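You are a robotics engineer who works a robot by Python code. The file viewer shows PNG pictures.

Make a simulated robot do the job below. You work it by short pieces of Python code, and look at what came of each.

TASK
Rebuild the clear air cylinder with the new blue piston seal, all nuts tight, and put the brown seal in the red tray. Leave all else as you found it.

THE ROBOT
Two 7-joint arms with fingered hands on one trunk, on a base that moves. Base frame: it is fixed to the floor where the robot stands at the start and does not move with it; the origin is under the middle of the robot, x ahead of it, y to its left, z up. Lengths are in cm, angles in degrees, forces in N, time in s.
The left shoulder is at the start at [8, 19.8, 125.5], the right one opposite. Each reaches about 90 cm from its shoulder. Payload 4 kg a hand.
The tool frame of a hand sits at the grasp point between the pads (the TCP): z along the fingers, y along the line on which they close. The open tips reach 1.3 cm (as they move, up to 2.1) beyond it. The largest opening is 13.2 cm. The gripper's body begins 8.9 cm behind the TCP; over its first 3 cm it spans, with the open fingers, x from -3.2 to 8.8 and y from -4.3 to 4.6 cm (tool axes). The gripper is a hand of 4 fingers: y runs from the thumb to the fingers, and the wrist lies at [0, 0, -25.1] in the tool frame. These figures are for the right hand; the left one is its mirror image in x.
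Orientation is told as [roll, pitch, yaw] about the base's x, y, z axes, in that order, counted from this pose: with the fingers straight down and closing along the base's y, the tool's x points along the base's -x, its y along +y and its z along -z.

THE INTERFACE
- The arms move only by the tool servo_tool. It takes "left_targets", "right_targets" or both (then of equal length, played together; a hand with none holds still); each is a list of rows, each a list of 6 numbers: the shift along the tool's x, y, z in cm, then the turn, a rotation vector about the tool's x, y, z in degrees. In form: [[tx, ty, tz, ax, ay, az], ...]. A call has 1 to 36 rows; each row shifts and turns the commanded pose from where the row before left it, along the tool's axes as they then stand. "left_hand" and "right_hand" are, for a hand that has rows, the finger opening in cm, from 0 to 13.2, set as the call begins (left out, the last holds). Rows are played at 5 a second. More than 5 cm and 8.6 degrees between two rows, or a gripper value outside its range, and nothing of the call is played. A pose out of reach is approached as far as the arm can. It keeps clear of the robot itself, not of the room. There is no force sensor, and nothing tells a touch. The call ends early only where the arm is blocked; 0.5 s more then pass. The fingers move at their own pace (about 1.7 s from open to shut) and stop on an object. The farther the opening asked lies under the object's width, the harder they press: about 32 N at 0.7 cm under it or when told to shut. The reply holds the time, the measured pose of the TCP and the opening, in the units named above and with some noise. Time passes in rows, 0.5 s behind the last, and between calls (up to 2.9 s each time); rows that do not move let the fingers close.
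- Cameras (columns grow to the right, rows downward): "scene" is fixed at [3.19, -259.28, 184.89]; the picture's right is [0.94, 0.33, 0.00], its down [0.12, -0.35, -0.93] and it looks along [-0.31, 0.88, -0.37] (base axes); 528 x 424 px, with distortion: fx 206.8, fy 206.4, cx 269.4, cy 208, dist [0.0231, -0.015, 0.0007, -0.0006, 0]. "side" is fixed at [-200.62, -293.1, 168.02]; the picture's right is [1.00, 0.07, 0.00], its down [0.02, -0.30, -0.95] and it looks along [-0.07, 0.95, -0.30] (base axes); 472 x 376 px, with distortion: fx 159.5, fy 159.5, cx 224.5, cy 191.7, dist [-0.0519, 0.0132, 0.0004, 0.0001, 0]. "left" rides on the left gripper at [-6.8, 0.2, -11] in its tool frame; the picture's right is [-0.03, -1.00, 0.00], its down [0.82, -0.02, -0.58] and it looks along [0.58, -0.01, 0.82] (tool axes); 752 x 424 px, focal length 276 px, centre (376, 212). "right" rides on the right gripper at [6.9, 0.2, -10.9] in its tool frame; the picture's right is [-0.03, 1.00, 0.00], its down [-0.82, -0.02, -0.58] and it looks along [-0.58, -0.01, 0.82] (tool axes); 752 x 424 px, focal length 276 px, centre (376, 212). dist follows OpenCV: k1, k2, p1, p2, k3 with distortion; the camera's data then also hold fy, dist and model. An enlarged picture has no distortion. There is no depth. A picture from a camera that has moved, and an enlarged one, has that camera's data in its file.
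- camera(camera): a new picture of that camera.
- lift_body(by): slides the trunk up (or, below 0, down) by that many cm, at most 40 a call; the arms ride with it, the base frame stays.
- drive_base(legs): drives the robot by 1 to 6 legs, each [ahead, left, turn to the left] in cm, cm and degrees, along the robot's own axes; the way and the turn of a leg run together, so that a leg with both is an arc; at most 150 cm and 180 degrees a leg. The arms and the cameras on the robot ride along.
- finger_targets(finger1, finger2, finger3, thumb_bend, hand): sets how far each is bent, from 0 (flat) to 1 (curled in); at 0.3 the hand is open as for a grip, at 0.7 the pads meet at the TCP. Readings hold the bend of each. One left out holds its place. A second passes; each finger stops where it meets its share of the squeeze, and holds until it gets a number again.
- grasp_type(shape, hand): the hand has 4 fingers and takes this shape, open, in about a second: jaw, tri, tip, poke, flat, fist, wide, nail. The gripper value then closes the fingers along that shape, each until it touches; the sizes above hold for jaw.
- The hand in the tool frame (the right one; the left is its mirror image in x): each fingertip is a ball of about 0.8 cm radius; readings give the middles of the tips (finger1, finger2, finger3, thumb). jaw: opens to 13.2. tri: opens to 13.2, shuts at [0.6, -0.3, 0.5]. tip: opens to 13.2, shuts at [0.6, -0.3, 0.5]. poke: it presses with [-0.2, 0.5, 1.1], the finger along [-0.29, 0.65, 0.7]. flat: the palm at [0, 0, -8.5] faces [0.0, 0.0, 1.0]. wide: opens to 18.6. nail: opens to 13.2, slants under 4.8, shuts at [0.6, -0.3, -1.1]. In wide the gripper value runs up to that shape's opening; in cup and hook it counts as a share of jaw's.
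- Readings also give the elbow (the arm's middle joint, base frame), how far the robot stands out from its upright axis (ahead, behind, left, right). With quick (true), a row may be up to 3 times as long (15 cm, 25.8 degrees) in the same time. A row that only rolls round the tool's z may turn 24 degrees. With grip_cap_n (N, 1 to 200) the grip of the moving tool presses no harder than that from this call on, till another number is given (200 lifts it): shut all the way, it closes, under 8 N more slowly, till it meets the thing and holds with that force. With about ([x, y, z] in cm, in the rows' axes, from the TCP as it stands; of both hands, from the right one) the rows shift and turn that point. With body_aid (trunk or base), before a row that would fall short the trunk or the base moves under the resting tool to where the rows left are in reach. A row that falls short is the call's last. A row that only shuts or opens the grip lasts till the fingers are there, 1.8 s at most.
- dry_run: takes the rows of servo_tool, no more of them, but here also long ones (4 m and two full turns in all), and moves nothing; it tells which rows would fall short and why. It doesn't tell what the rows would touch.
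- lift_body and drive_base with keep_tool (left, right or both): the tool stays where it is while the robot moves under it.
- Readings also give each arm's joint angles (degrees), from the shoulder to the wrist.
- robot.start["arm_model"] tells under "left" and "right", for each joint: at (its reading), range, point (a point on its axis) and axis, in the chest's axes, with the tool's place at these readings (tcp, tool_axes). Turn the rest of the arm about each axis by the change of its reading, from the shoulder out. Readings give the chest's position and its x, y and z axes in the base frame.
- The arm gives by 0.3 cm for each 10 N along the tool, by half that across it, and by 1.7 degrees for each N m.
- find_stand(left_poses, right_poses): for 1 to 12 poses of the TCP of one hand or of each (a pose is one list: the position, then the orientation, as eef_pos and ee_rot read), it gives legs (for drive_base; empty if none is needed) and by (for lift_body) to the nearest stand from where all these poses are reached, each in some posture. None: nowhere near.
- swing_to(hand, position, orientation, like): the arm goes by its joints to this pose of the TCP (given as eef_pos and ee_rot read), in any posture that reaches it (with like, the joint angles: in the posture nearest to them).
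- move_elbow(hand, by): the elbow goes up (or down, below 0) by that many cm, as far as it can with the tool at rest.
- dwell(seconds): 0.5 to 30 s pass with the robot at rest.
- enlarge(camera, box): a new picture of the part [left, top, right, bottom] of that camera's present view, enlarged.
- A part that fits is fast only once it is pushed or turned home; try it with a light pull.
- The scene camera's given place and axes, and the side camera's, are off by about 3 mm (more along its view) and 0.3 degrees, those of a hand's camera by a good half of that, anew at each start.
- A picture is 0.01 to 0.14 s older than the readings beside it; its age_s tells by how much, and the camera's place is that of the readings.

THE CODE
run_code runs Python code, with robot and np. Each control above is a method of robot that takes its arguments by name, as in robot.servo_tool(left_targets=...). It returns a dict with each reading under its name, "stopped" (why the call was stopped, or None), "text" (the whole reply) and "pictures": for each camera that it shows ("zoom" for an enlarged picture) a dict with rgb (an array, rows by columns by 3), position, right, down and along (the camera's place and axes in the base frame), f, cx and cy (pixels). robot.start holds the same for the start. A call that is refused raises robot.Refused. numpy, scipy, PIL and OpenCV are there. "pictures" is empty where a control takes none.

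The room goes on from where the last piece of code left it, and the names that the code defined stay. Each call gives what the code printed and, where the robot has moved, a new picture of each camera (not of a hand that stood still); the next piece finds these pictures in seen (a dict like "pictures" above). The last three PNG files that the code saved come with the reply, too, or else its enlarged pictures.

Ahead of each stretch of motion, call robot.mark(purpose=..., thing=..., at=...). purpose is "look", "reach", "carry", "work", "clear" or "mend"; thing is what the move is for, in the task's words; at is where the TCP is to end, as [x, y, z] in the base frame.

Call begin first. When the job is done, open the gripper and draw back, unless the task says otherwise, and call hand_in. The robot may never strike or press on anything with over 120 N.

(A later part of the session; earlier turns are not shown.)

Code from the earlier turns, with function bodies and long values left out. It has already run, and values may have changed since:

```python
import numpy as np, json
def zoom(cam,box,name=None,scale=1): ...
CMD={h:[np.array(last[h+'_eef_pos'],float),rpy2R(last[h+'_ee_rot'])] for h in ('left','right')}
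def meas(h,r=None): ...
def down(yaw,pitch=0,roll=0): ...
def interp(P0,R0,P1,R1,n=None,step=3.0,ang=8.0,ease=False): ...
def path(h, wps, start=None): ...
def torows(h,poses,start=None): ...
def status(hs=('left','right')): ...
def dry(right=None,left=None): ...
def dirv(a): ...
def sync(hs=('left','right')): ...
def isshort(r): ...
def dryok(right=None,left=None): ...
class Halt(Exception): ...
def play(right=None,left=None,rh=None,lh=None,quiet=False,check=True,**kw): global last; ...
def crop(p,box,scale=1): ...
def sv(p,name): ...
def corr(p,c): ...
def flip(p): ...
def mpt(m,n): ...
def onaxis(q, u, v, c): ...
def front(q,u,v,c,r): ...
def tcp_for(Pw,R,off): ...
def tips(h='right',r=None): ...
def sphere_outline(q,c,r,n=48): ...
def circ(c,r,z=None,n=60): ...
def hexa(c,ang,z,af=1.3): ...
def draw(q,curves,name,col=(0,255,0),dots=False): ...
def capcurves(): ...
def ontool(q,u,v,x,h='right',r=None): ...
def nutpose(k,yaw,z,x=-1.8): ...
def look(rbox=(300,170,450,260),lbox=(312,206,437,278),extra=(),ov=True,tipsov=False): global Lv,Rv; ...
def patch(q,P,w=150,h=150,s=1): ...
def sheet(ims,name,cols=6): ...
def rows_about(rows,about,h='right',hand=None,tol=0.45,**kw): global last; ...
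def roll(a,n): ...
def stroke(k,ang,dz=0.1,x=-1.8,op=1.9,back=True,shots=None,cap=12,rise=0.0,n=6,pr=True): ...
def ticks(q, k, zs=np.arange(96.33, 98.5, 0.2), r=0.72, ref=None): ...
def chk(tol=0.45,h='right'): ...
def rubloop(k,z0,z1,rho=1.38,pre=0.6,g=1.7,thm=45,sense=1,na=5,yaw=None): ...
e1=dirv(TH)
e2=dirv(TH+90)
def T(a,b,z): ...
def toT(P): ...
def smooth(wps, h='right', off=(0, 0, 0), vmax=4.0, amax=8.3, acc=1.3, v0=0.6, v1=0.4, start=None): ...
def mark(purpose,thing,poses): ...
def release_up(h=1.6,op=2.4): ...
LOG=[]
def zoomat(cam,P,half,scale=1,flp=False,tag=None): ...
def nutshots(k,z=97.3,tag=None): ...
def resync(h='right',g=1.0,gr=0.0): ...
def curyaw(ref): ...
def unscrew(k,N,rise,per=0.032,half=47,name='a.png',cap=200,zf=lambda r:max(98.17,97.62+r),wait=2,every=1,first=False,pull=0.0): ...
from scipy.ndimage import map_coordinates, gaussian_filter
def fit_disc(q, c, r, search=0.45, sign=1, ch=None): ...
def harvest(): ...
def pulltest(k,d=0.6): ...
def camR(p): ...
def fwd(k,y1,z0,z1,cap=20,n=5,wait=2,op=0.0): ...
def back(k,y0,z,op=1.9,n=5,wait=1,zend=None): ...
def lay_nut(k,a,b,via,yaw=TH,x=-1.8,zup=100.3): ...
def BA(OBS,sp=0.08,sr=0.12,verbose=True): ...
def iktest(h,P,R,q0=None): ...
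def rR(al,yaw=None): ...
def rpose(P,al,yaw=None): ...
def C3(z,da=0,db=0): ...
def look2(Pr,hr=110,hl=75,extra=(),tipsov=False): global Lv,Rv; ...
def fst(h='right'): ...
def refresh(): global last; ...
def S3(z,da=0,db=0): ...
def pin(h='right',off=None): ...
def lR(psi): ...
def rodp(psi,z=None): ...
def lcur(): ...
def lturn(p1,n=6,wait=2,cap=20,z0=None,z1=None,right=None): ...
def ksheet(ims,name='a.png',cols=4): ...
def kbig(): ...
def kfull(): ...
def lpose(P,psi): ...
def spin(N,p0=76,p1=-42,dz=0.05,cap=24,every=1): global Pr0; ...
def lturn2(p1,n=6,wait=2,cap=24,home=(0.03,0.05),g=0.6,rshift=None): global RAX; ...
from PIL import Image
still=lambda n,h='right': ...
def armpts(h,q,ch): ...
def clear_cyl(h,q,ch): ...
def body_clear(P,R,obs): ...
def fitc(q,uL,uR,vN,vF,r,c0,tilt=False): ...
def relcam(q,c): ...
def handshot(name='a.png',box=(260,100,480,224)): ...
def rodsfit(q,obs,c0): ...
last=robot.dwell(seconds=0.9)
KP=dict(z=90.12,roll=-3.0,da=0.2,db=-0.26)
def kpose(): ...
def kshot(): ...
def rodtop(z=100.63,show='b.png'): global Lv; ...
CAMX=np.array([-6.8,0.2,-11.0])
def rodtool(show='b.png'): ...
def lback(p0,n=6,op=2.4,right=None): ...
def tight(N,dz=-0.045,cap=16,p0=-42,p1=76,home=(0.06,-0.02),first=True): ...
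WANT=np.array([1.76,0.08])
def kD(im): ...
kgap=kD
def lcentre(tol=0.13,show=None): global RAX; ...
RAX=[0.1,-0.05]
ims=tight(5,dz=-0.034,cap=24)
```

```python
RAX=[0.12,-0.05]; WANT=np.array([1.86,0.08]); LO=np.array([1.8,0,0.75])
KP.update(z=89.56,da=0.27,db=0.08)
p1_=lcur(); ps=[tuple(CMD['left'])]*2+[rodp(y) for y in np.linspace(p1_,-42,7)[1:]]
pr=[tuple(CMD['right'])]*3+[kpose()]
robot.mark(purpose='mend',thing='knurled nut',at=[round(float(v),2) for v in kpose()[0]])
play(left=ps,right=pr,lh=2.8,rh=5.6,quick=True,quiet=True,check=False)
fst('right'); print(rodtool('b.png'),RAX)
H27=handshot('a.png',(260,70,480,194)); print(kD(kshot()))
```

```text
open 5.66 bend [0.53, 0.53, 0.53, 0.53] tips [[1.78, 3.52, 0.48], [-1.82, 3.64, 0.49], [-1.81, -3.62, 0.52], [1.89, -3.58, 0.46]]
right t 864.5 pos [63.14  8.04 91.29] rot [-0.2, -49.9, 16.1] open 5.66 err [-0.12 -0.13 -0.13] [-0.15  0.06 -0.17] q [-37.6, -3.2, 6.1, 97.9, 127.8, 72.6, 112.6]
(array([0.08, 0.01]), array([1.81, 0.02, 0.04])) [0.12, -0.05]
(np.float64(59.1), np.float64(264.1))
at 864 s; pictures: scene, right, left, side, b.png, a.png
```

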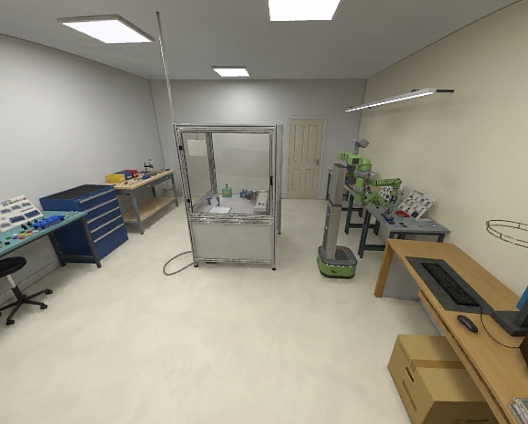

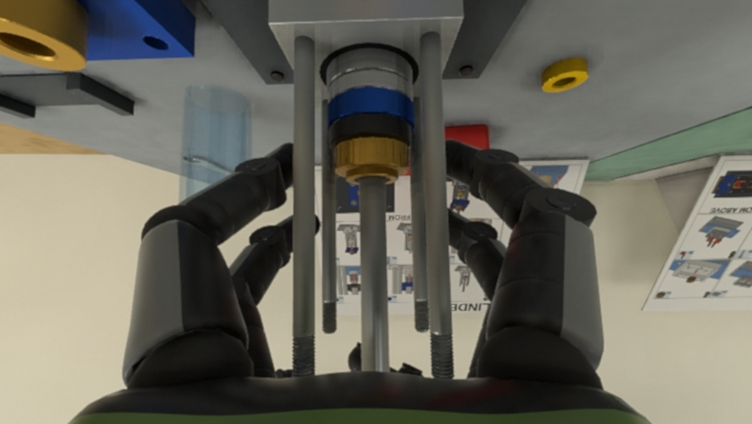

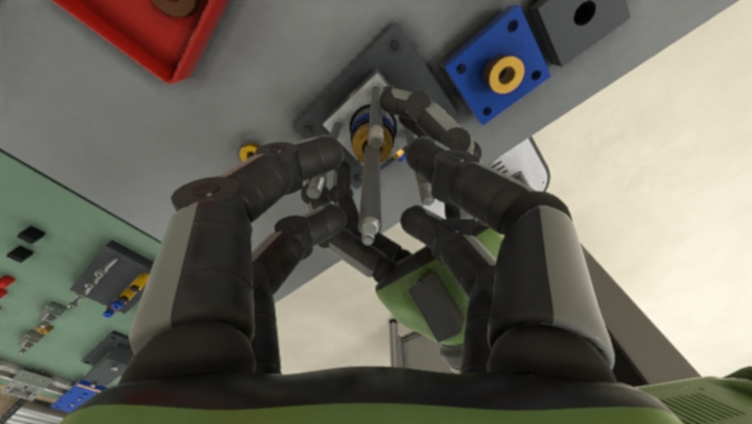

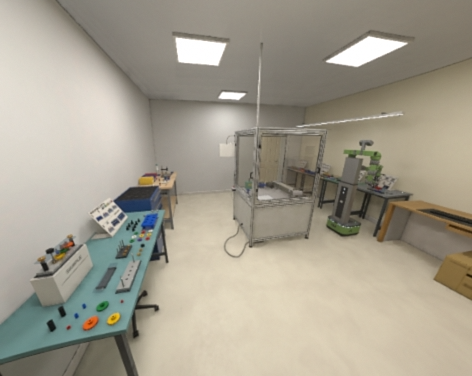

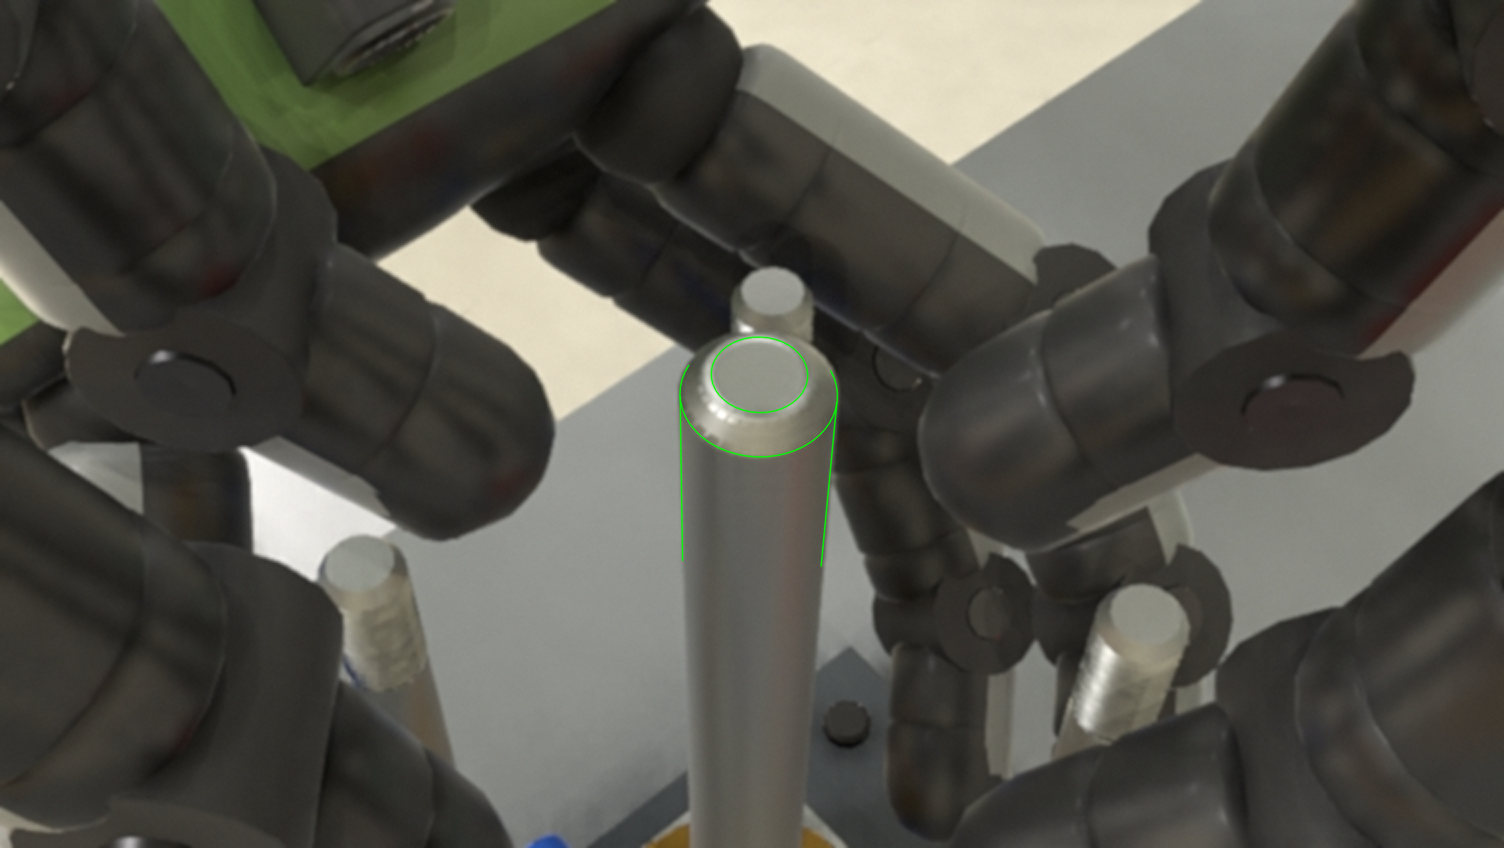

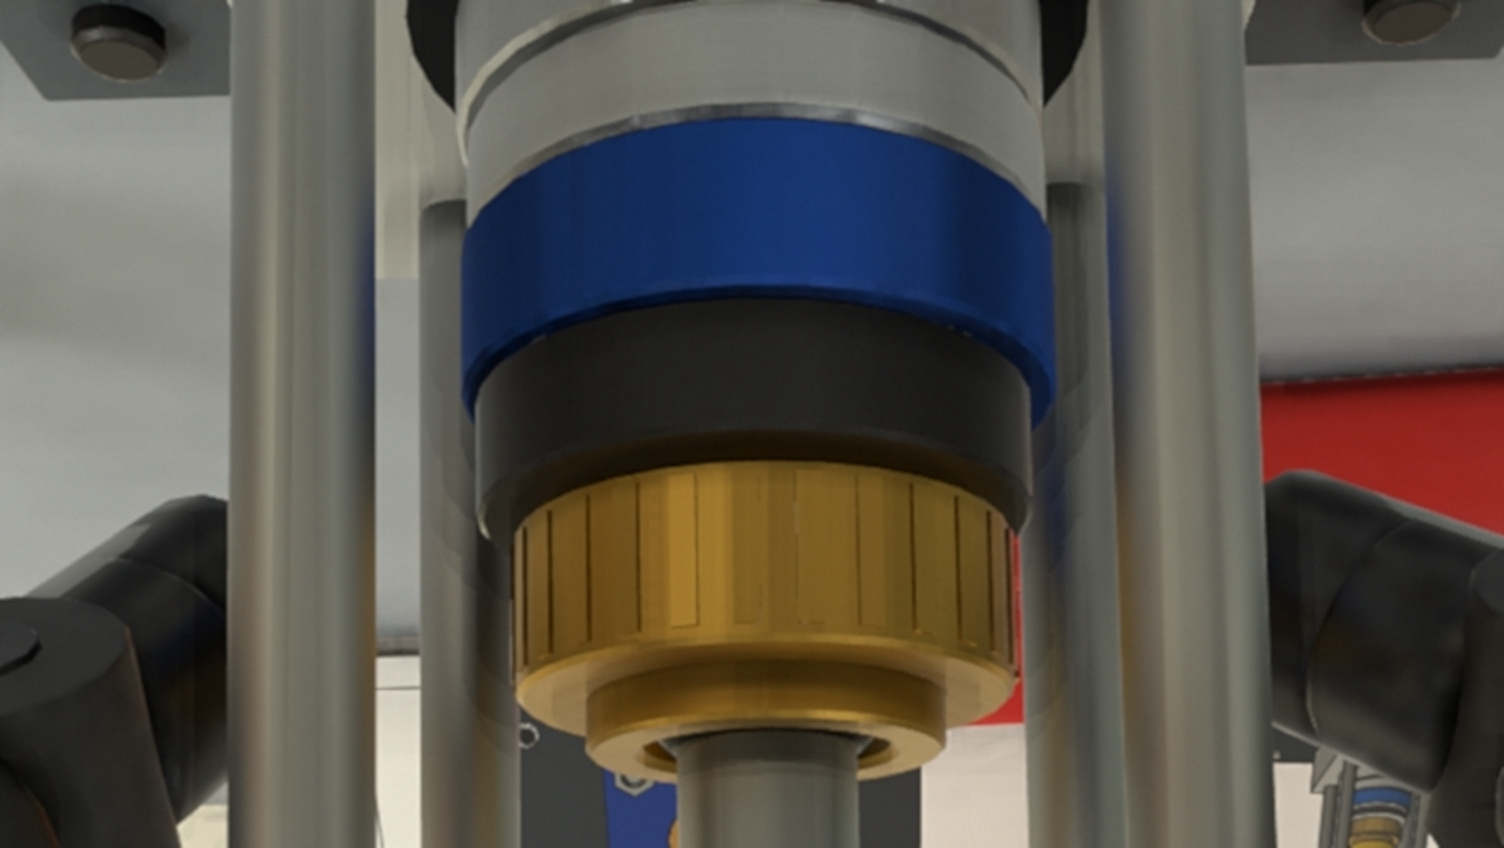

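```python
KP.update(z=89.66,da=0.42,db=0.12)
robot.mark(purpose='reach',thing='knurled nut',at=[round(float(v),2) for v in kpose()[0]])
play(right=[kpose()]*4,rh=0.0,grip_cap_n=18,quiet=True,check=False); fst('right')
ims=[kshot()]
ims+=tight(3,dz=-0.025,cap=24); ksheet(ims,'a.png',4); print(KP)
```

```text
open 3.78 bend [0.61, 0.53, 0.53, 0.61] tips [[1.81, 2.34, 0.48], [-1.82, 3.64, 0.49], [-1.79, -3.54, 0.38], [1.97, -2.29, 0.47]]
right t 865.7 pos [63.41  8.16 91.35] rot [-0.1, -49.9, 16.1] open 3.78 err [ 0.02 -0.09 -0.17] [-0.09  0.08 -0.1 ] q [-37.4, -3.0, 6.2, 97.8, 128.0, 72.6, 112.3]
0 [0.1 0.1] [1.84 0.09 0.04] (array([-0.13, -0.03, -0.03]), 2.15) end [ 1.65 -0.07  0.04] R 4.19 [ 0.33 -0.03 -0.15] (np.float64(26.2), np.float64(266.5))
1 [-0.19 -0.05] [ 1.9  -0.1   0.04] (array([-0.02, -0.04,  0.01]), 2.07) end [ 2.04 -0.12  0.04] R 3.76 [ 0.36 -0.03 -0.12] (np.float64(31.0), np.float64(260.4))
2 [-0.23 -0.23] [1.87 0.18 0.04] (array([0.09, 0.32, 0.08]), 0.65) end [2.89 0.52 0.04] R 3.35 [0.53 0.14 0.32] (np.float64(-0.8), np.float64(228.2))
slipped
{'z': 89.60999999999999, 'roll': 0, 'da': 0.42, 'db': 0.12}
at 881 s; pictures: scene, right, left, side, b.png, a.png
```

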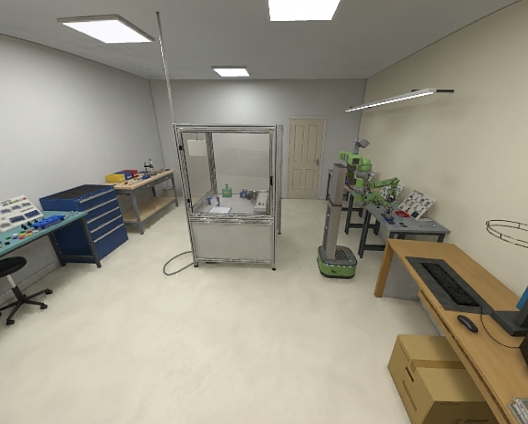

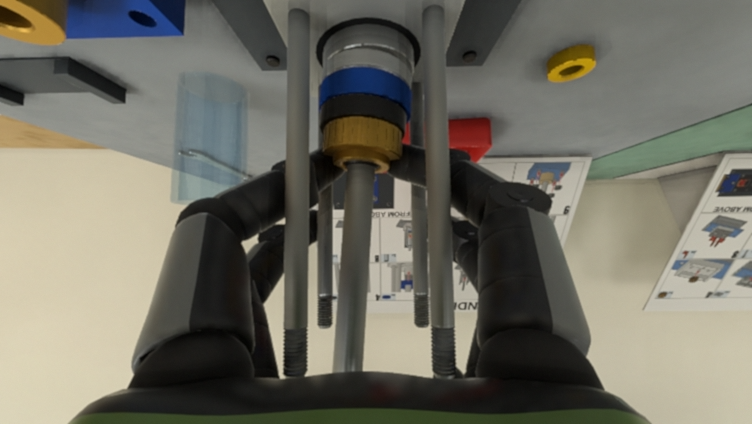

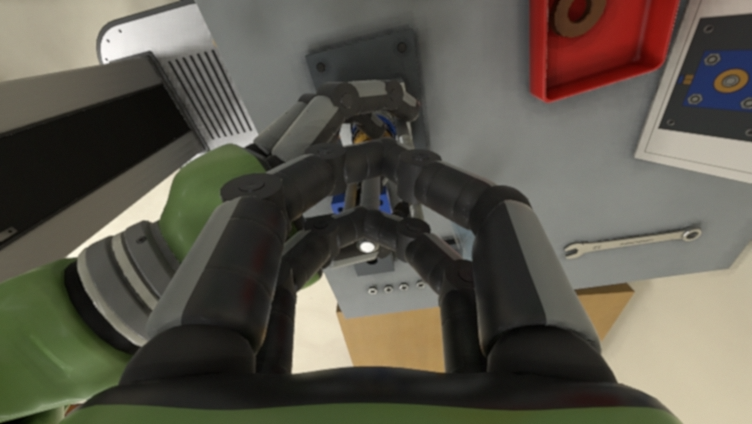

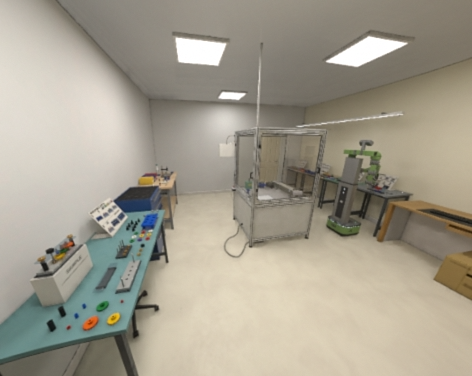

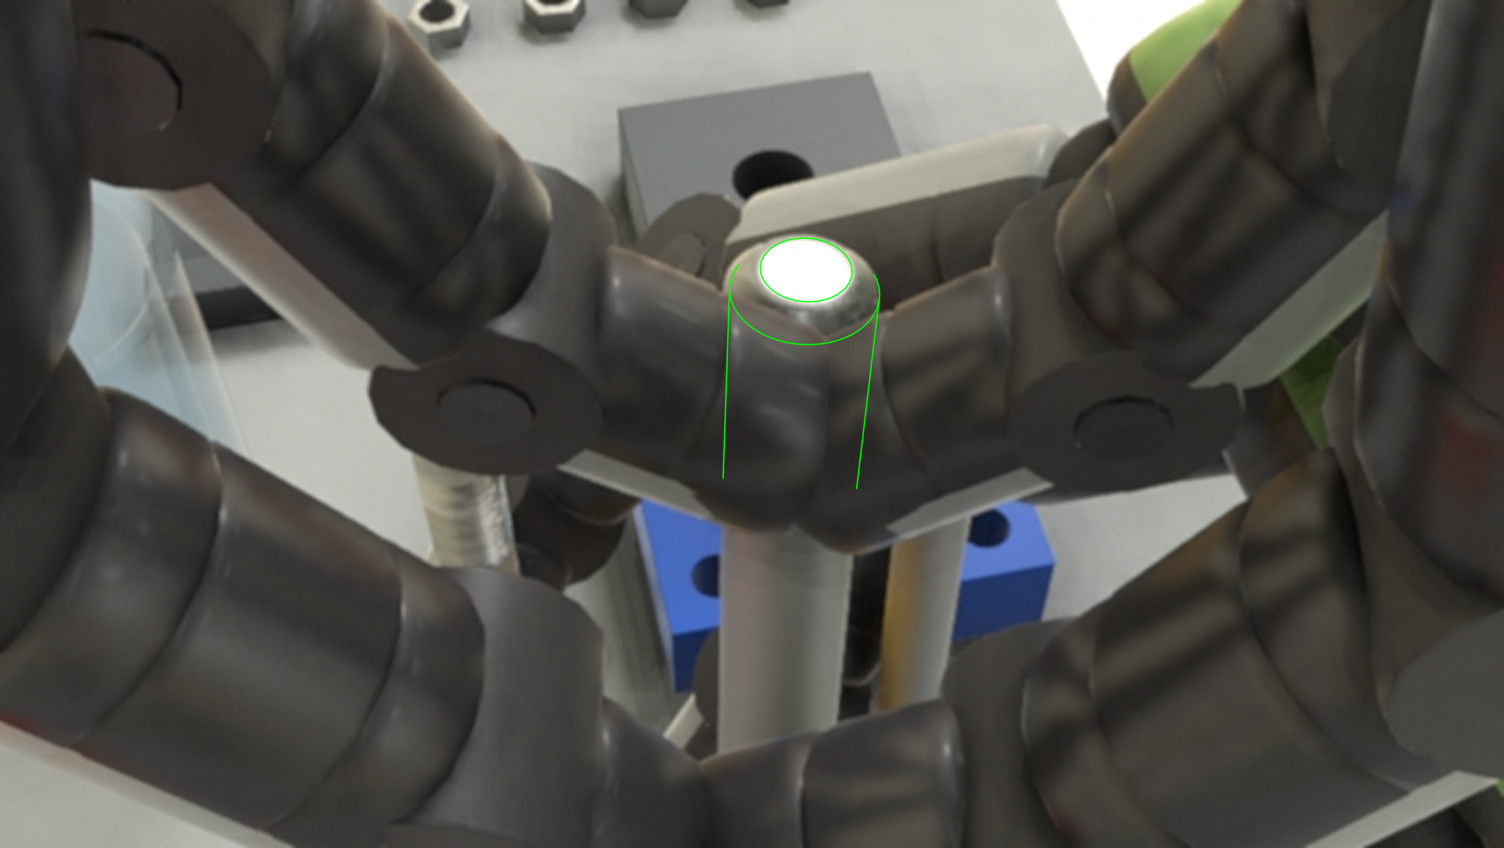

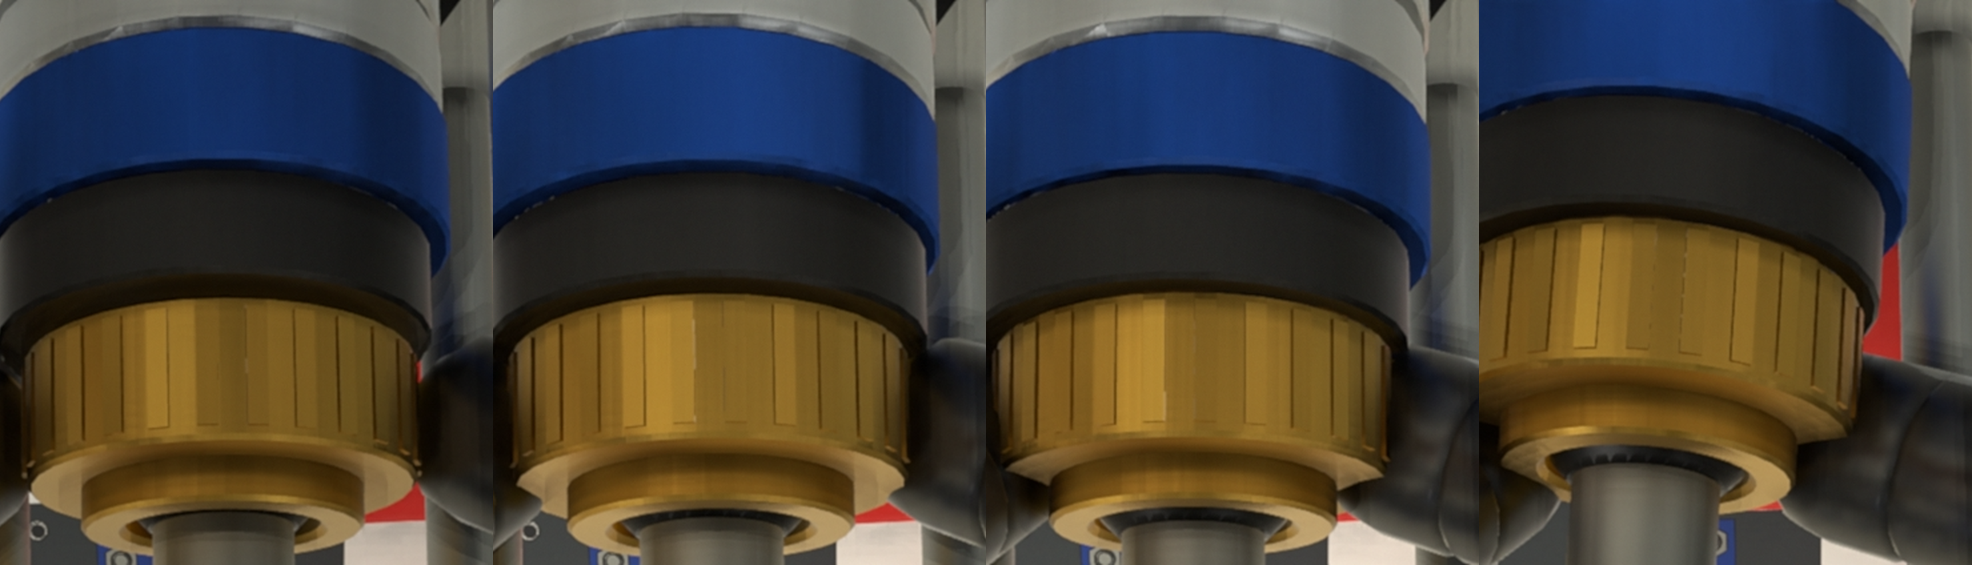

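```python
RAX=[0.1,-0.03]
KP.update(z=89.5,da=0.2,db=0.12)
p1_=lcur(); ps=[tuple(CMD['left'])]*2+[rodp(y) for y in np.linspace(p1_,-42,7)[1:]]
pr=[tuple(CMD['right'])]*3+[kpose()]
robot.mark(purpose='mend',thing='knurled nut',at=[round(float(v),2) for v in kpose()[0]])
play(left=ps,right=pr,lh=2.8,rh=5.6,quick=True,quiet=True,check=False)
fst('right'); print(rodtool(None),RAX)
H28=handshot('a.png',(260,70,480,194)); im=kshot(); print(kD(im)); ksheet([im],'b.png')
print([(l[0],l[1]) for l in LOG][-30:]); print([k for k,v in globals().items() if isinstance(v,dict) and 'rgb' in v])
```

```text
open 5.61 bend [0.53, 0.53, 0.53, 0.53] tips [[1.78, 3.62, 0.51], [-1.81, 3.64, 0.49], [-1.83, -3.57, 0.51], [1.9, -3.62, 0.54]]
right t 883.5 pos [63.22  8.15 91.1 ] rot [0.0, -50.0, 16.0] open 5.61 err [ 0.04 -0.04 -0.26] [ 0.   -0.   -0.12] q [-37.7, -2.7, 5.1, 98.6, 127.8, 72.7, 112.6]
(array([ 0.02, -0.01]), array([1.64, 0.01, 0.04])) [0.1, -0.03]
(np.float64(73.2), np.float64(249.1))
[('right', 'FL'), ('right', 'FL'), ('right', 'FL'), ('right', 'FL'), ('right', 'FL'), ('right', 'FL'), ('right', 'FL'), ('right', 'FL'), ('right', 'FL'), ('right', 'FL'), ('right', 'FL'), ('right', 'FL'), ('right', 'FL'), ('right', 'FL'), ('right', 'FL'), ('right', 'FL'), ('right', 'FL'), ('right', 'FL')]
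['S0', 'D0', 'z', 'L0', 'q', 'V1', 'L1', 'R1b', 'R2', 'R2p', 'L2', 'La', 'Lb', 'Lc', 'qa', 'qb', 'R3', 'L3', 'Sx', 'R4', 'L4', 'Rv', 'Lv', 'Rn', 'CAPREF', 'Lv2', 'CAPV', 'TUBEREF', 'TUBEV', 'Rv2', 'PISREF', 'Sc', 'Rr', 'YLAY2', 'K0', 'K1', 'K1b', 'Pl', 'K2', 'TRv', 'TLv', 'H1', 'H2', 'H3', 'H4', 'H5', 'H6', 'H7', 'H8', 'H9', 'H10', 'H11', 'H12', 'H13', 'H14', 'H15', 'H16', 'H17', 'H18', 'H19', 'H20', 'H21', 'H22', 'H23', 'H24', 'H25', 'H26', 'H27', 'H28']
at 884 s; pictures: scene, right, left, side, a.png, b.png
```

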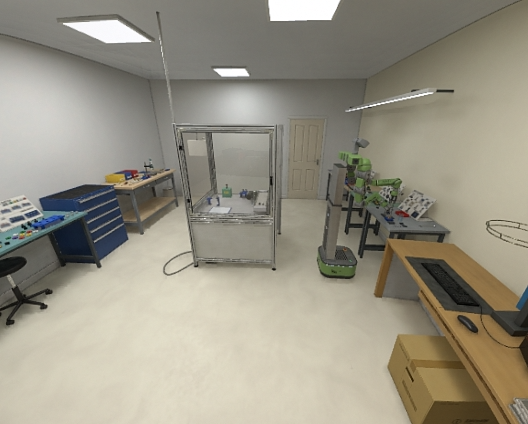

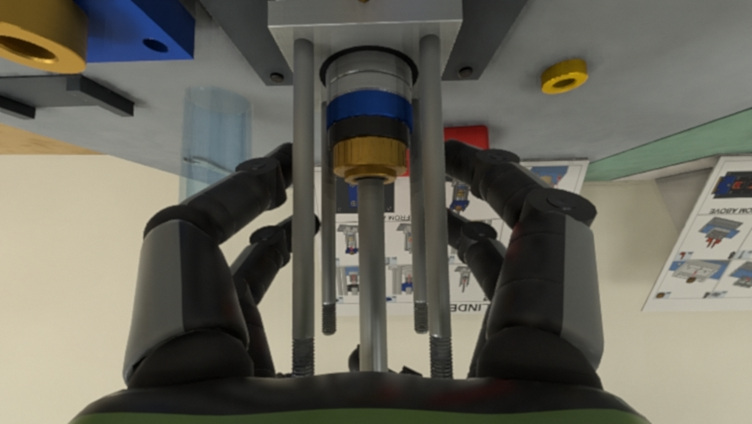

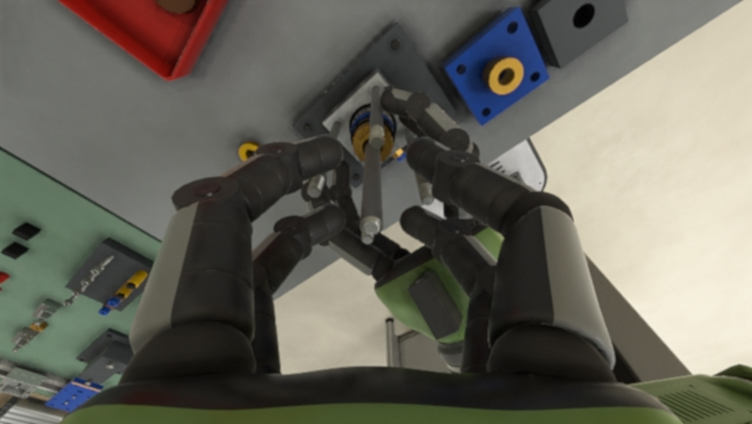

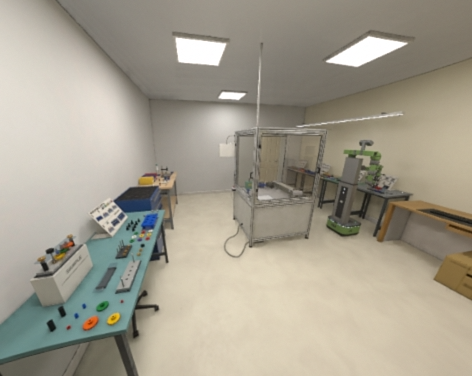

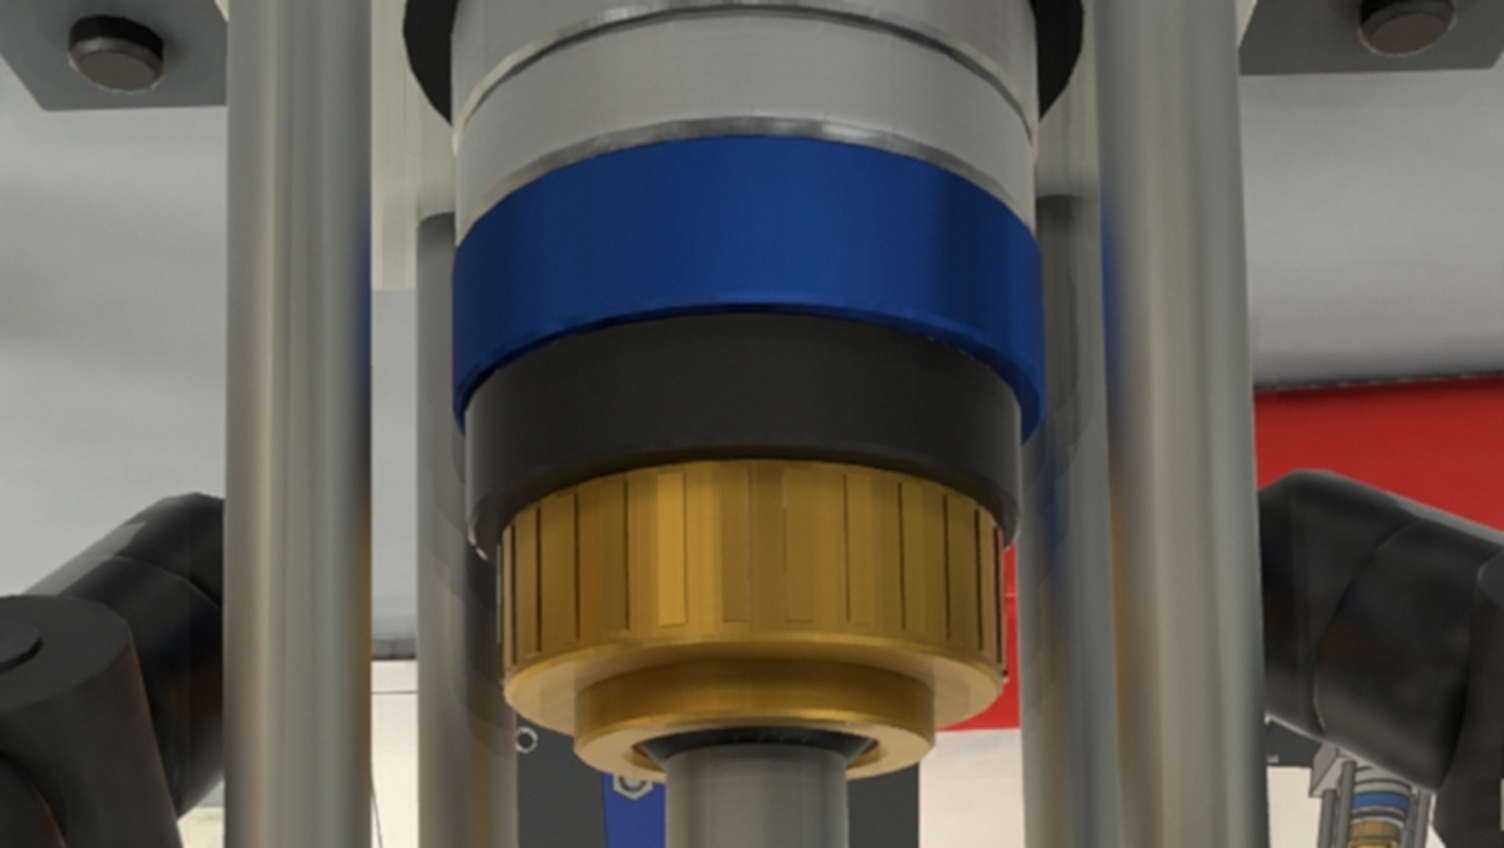

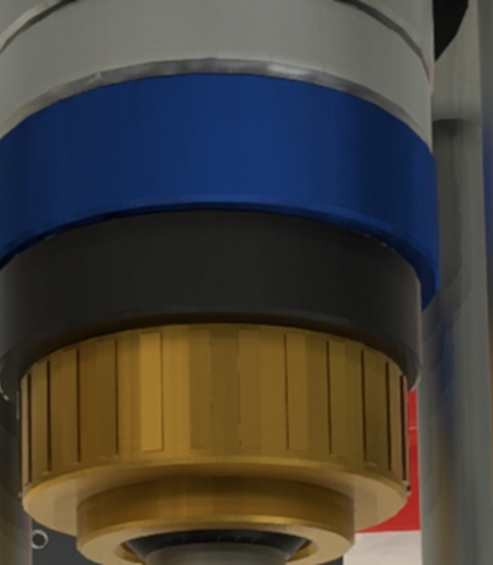

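```python
for nm,f in (('K0','a.png'),('K1','b.png'),('K1b','c.png')):
    q=globals()[nm]; print(nm,q['rgb'].shape,q.get('flipped'),q['f'],toT(np.array(q['position'])).round(2))
    im=q['rgb'][::-1,::-1] if q.get('flipped') else q['rgb']
    Image.fromarray(np.ascontiguousarray(im)).save(f)
print(H28['f'],toT(np.array(H28['position'])).round(2))
```

```text
K0 (848, 1504, 3) True 1729.8 [ 0.28 34.85 93.03]
K1 (848, 1504, 3) True 1729.8 [ 0.1  34.8  93.06]
K1b (848, 1504, 3) True 3294.8 [ 0.1  34.8  93.06]
1887.0 [ 0.53 35.08 92.73]
at 884 s; pictures: a.png, b.png, c.png
```

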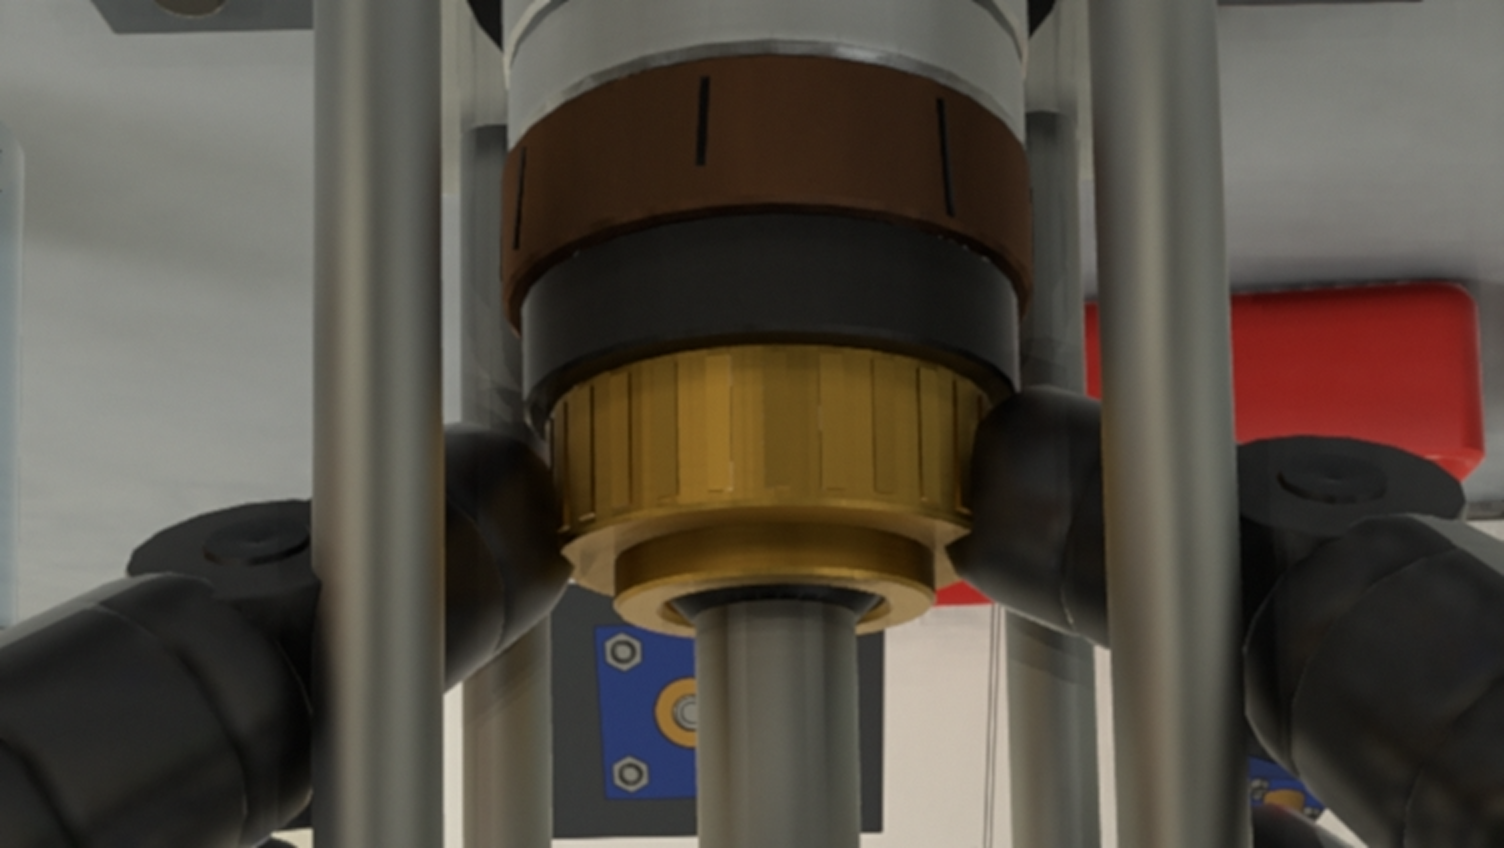

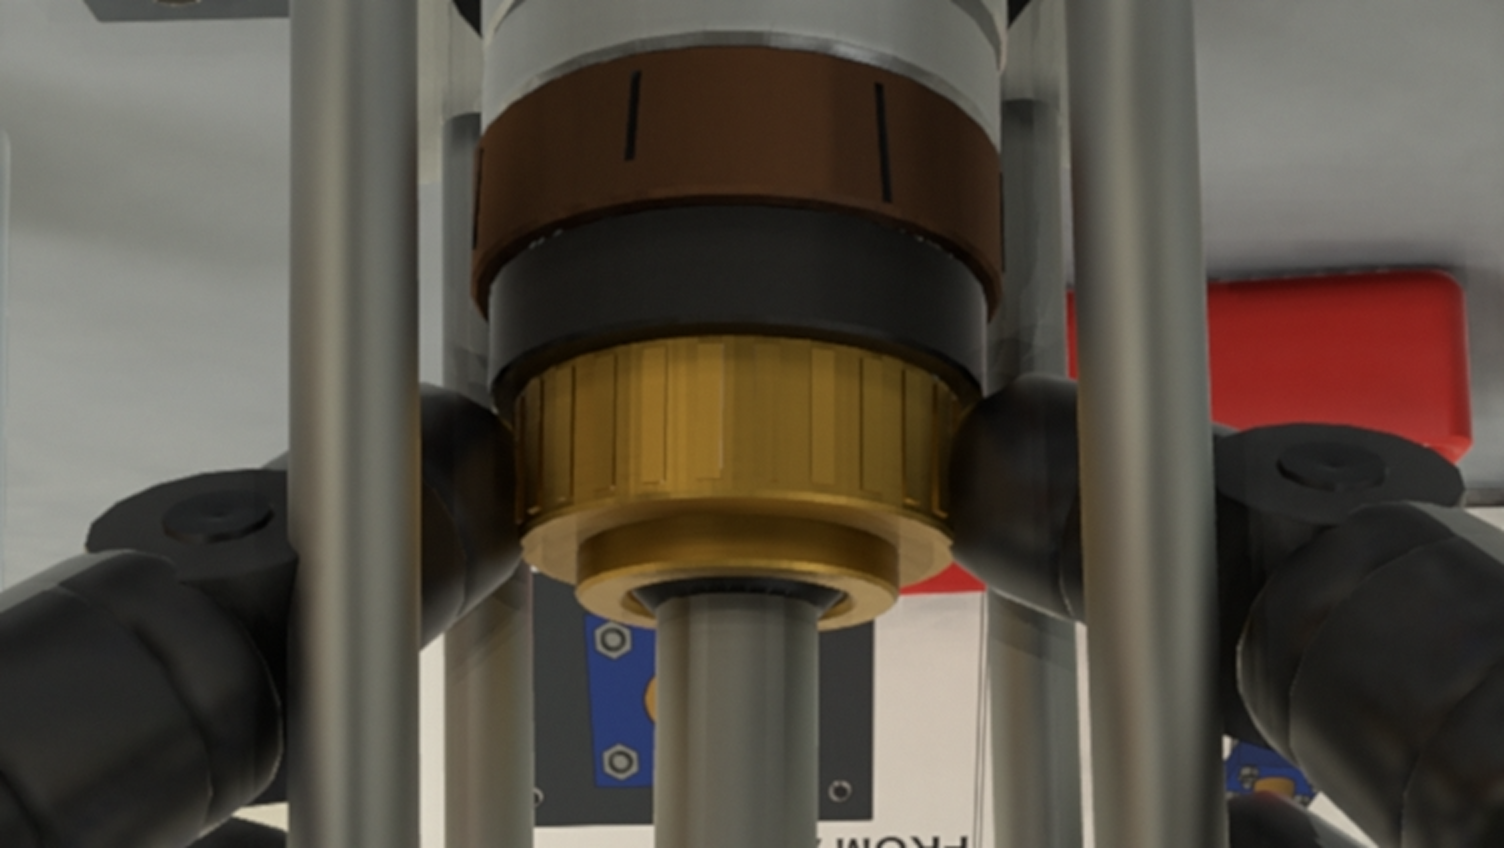

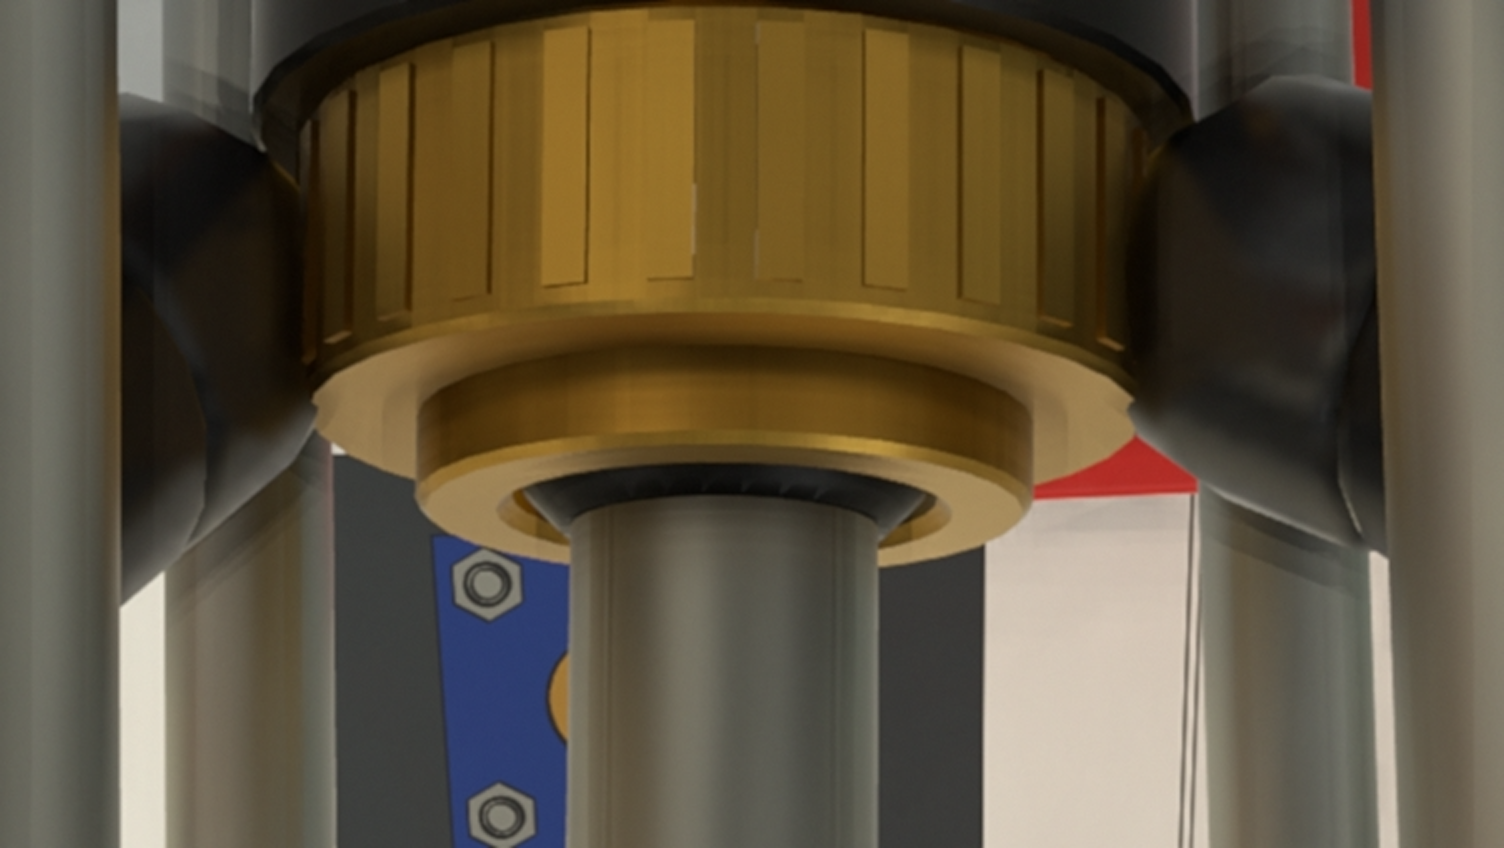

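```python
WANT=np.array([1.78,0.08]); LO=np.array([1.75,0,0.75])
KP.update(z=89.58,da=0.24,db=0.05)
robot.mark(purpose='work',thing='knurled nut',at=[round(float(v),2) for v in kpose()[0]])
d,t=rodtool(None); w=CMD['left'][1]@np.r_[t[:2]-WANT,0]; RAX=[RAX[0]+w@e1+0.05*(CMD['left'][1][:,0]@e1),RAX[1]+w@e2+0.05*(CMD['left'][1][:,0]@e2)]
play(right=[kpose()]*4,left=[rodp(-42)],rh=0.0,grip_cap_n=18,quiet=True,check=False); fst('right')
def kbig2():
    z=zoom('right',[310,108,436,179],None,2); return Image.fromarray(z['rgb']).crop((240,0,1240,848)).resize((750,636),Image.LANCZOS)
ims=[kbig2()]; print(kD(kshot()))
print(lcentre(0.1))
r=lturn2(20,n=5,cap=24,g=0.3,home=(0.06,-0.02)); print(r,rodtool('b.png'),kD(kshot())); fst('right')
ims.append(kbig2()); ksheet(ims,'a.png',2)
```

```text
open 3.79 bend [0.61, 0.53, 0.54, 0.61] tips [[1.83, 2.27, 0.55], [-1.81, 3.64, 0.49], [-1.81, -3.41, 0.57], [1.93, -2.44, 0.5]]
right t 884.8 pos [63.29  8.09 91.32] rot [0.0, -50.0, 16.1] open 3.79 err [ 0.05 -0.04 -0.12] [ 0.   -0.   -0.02] q [-37.6, -2.8, 5.2, 98.8, 127.8, 72.9, 112.3]
(np.float64(55.2), np.float64(249.2))
(array([ 0.04, -0.04]), array([1.84, 0.07, 0.04]))
(array([-0.21, -0.28,  0.02]), 1.96) (array([ 0.14, -0.22]), array([ 1.42, -0.02,  0.04])) (np.float64(111.5), np.float64(237.2))
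open 3.54 bend [0.65, 0.57, 0.57, 0.61] tips [[1.8, 1.87, 0.21], [-1.84, 3.09, 0.45], [-1.82, -2.99, 0.48], [1.78, -2.08, 0.45]]
right t 887.7 pos [62.91  7.87 91.58] rot [0.3, -49.6, 17.2] open 3.54 err [-0.33 -0.26  0.14] [0.07 0.44 1.31] q [-37.2, -3.6, 5.4, 99.8, 129.4, 72.6, 110.5]
at 889 s; pictures: scene, right, left, side, b.png, a.png
```

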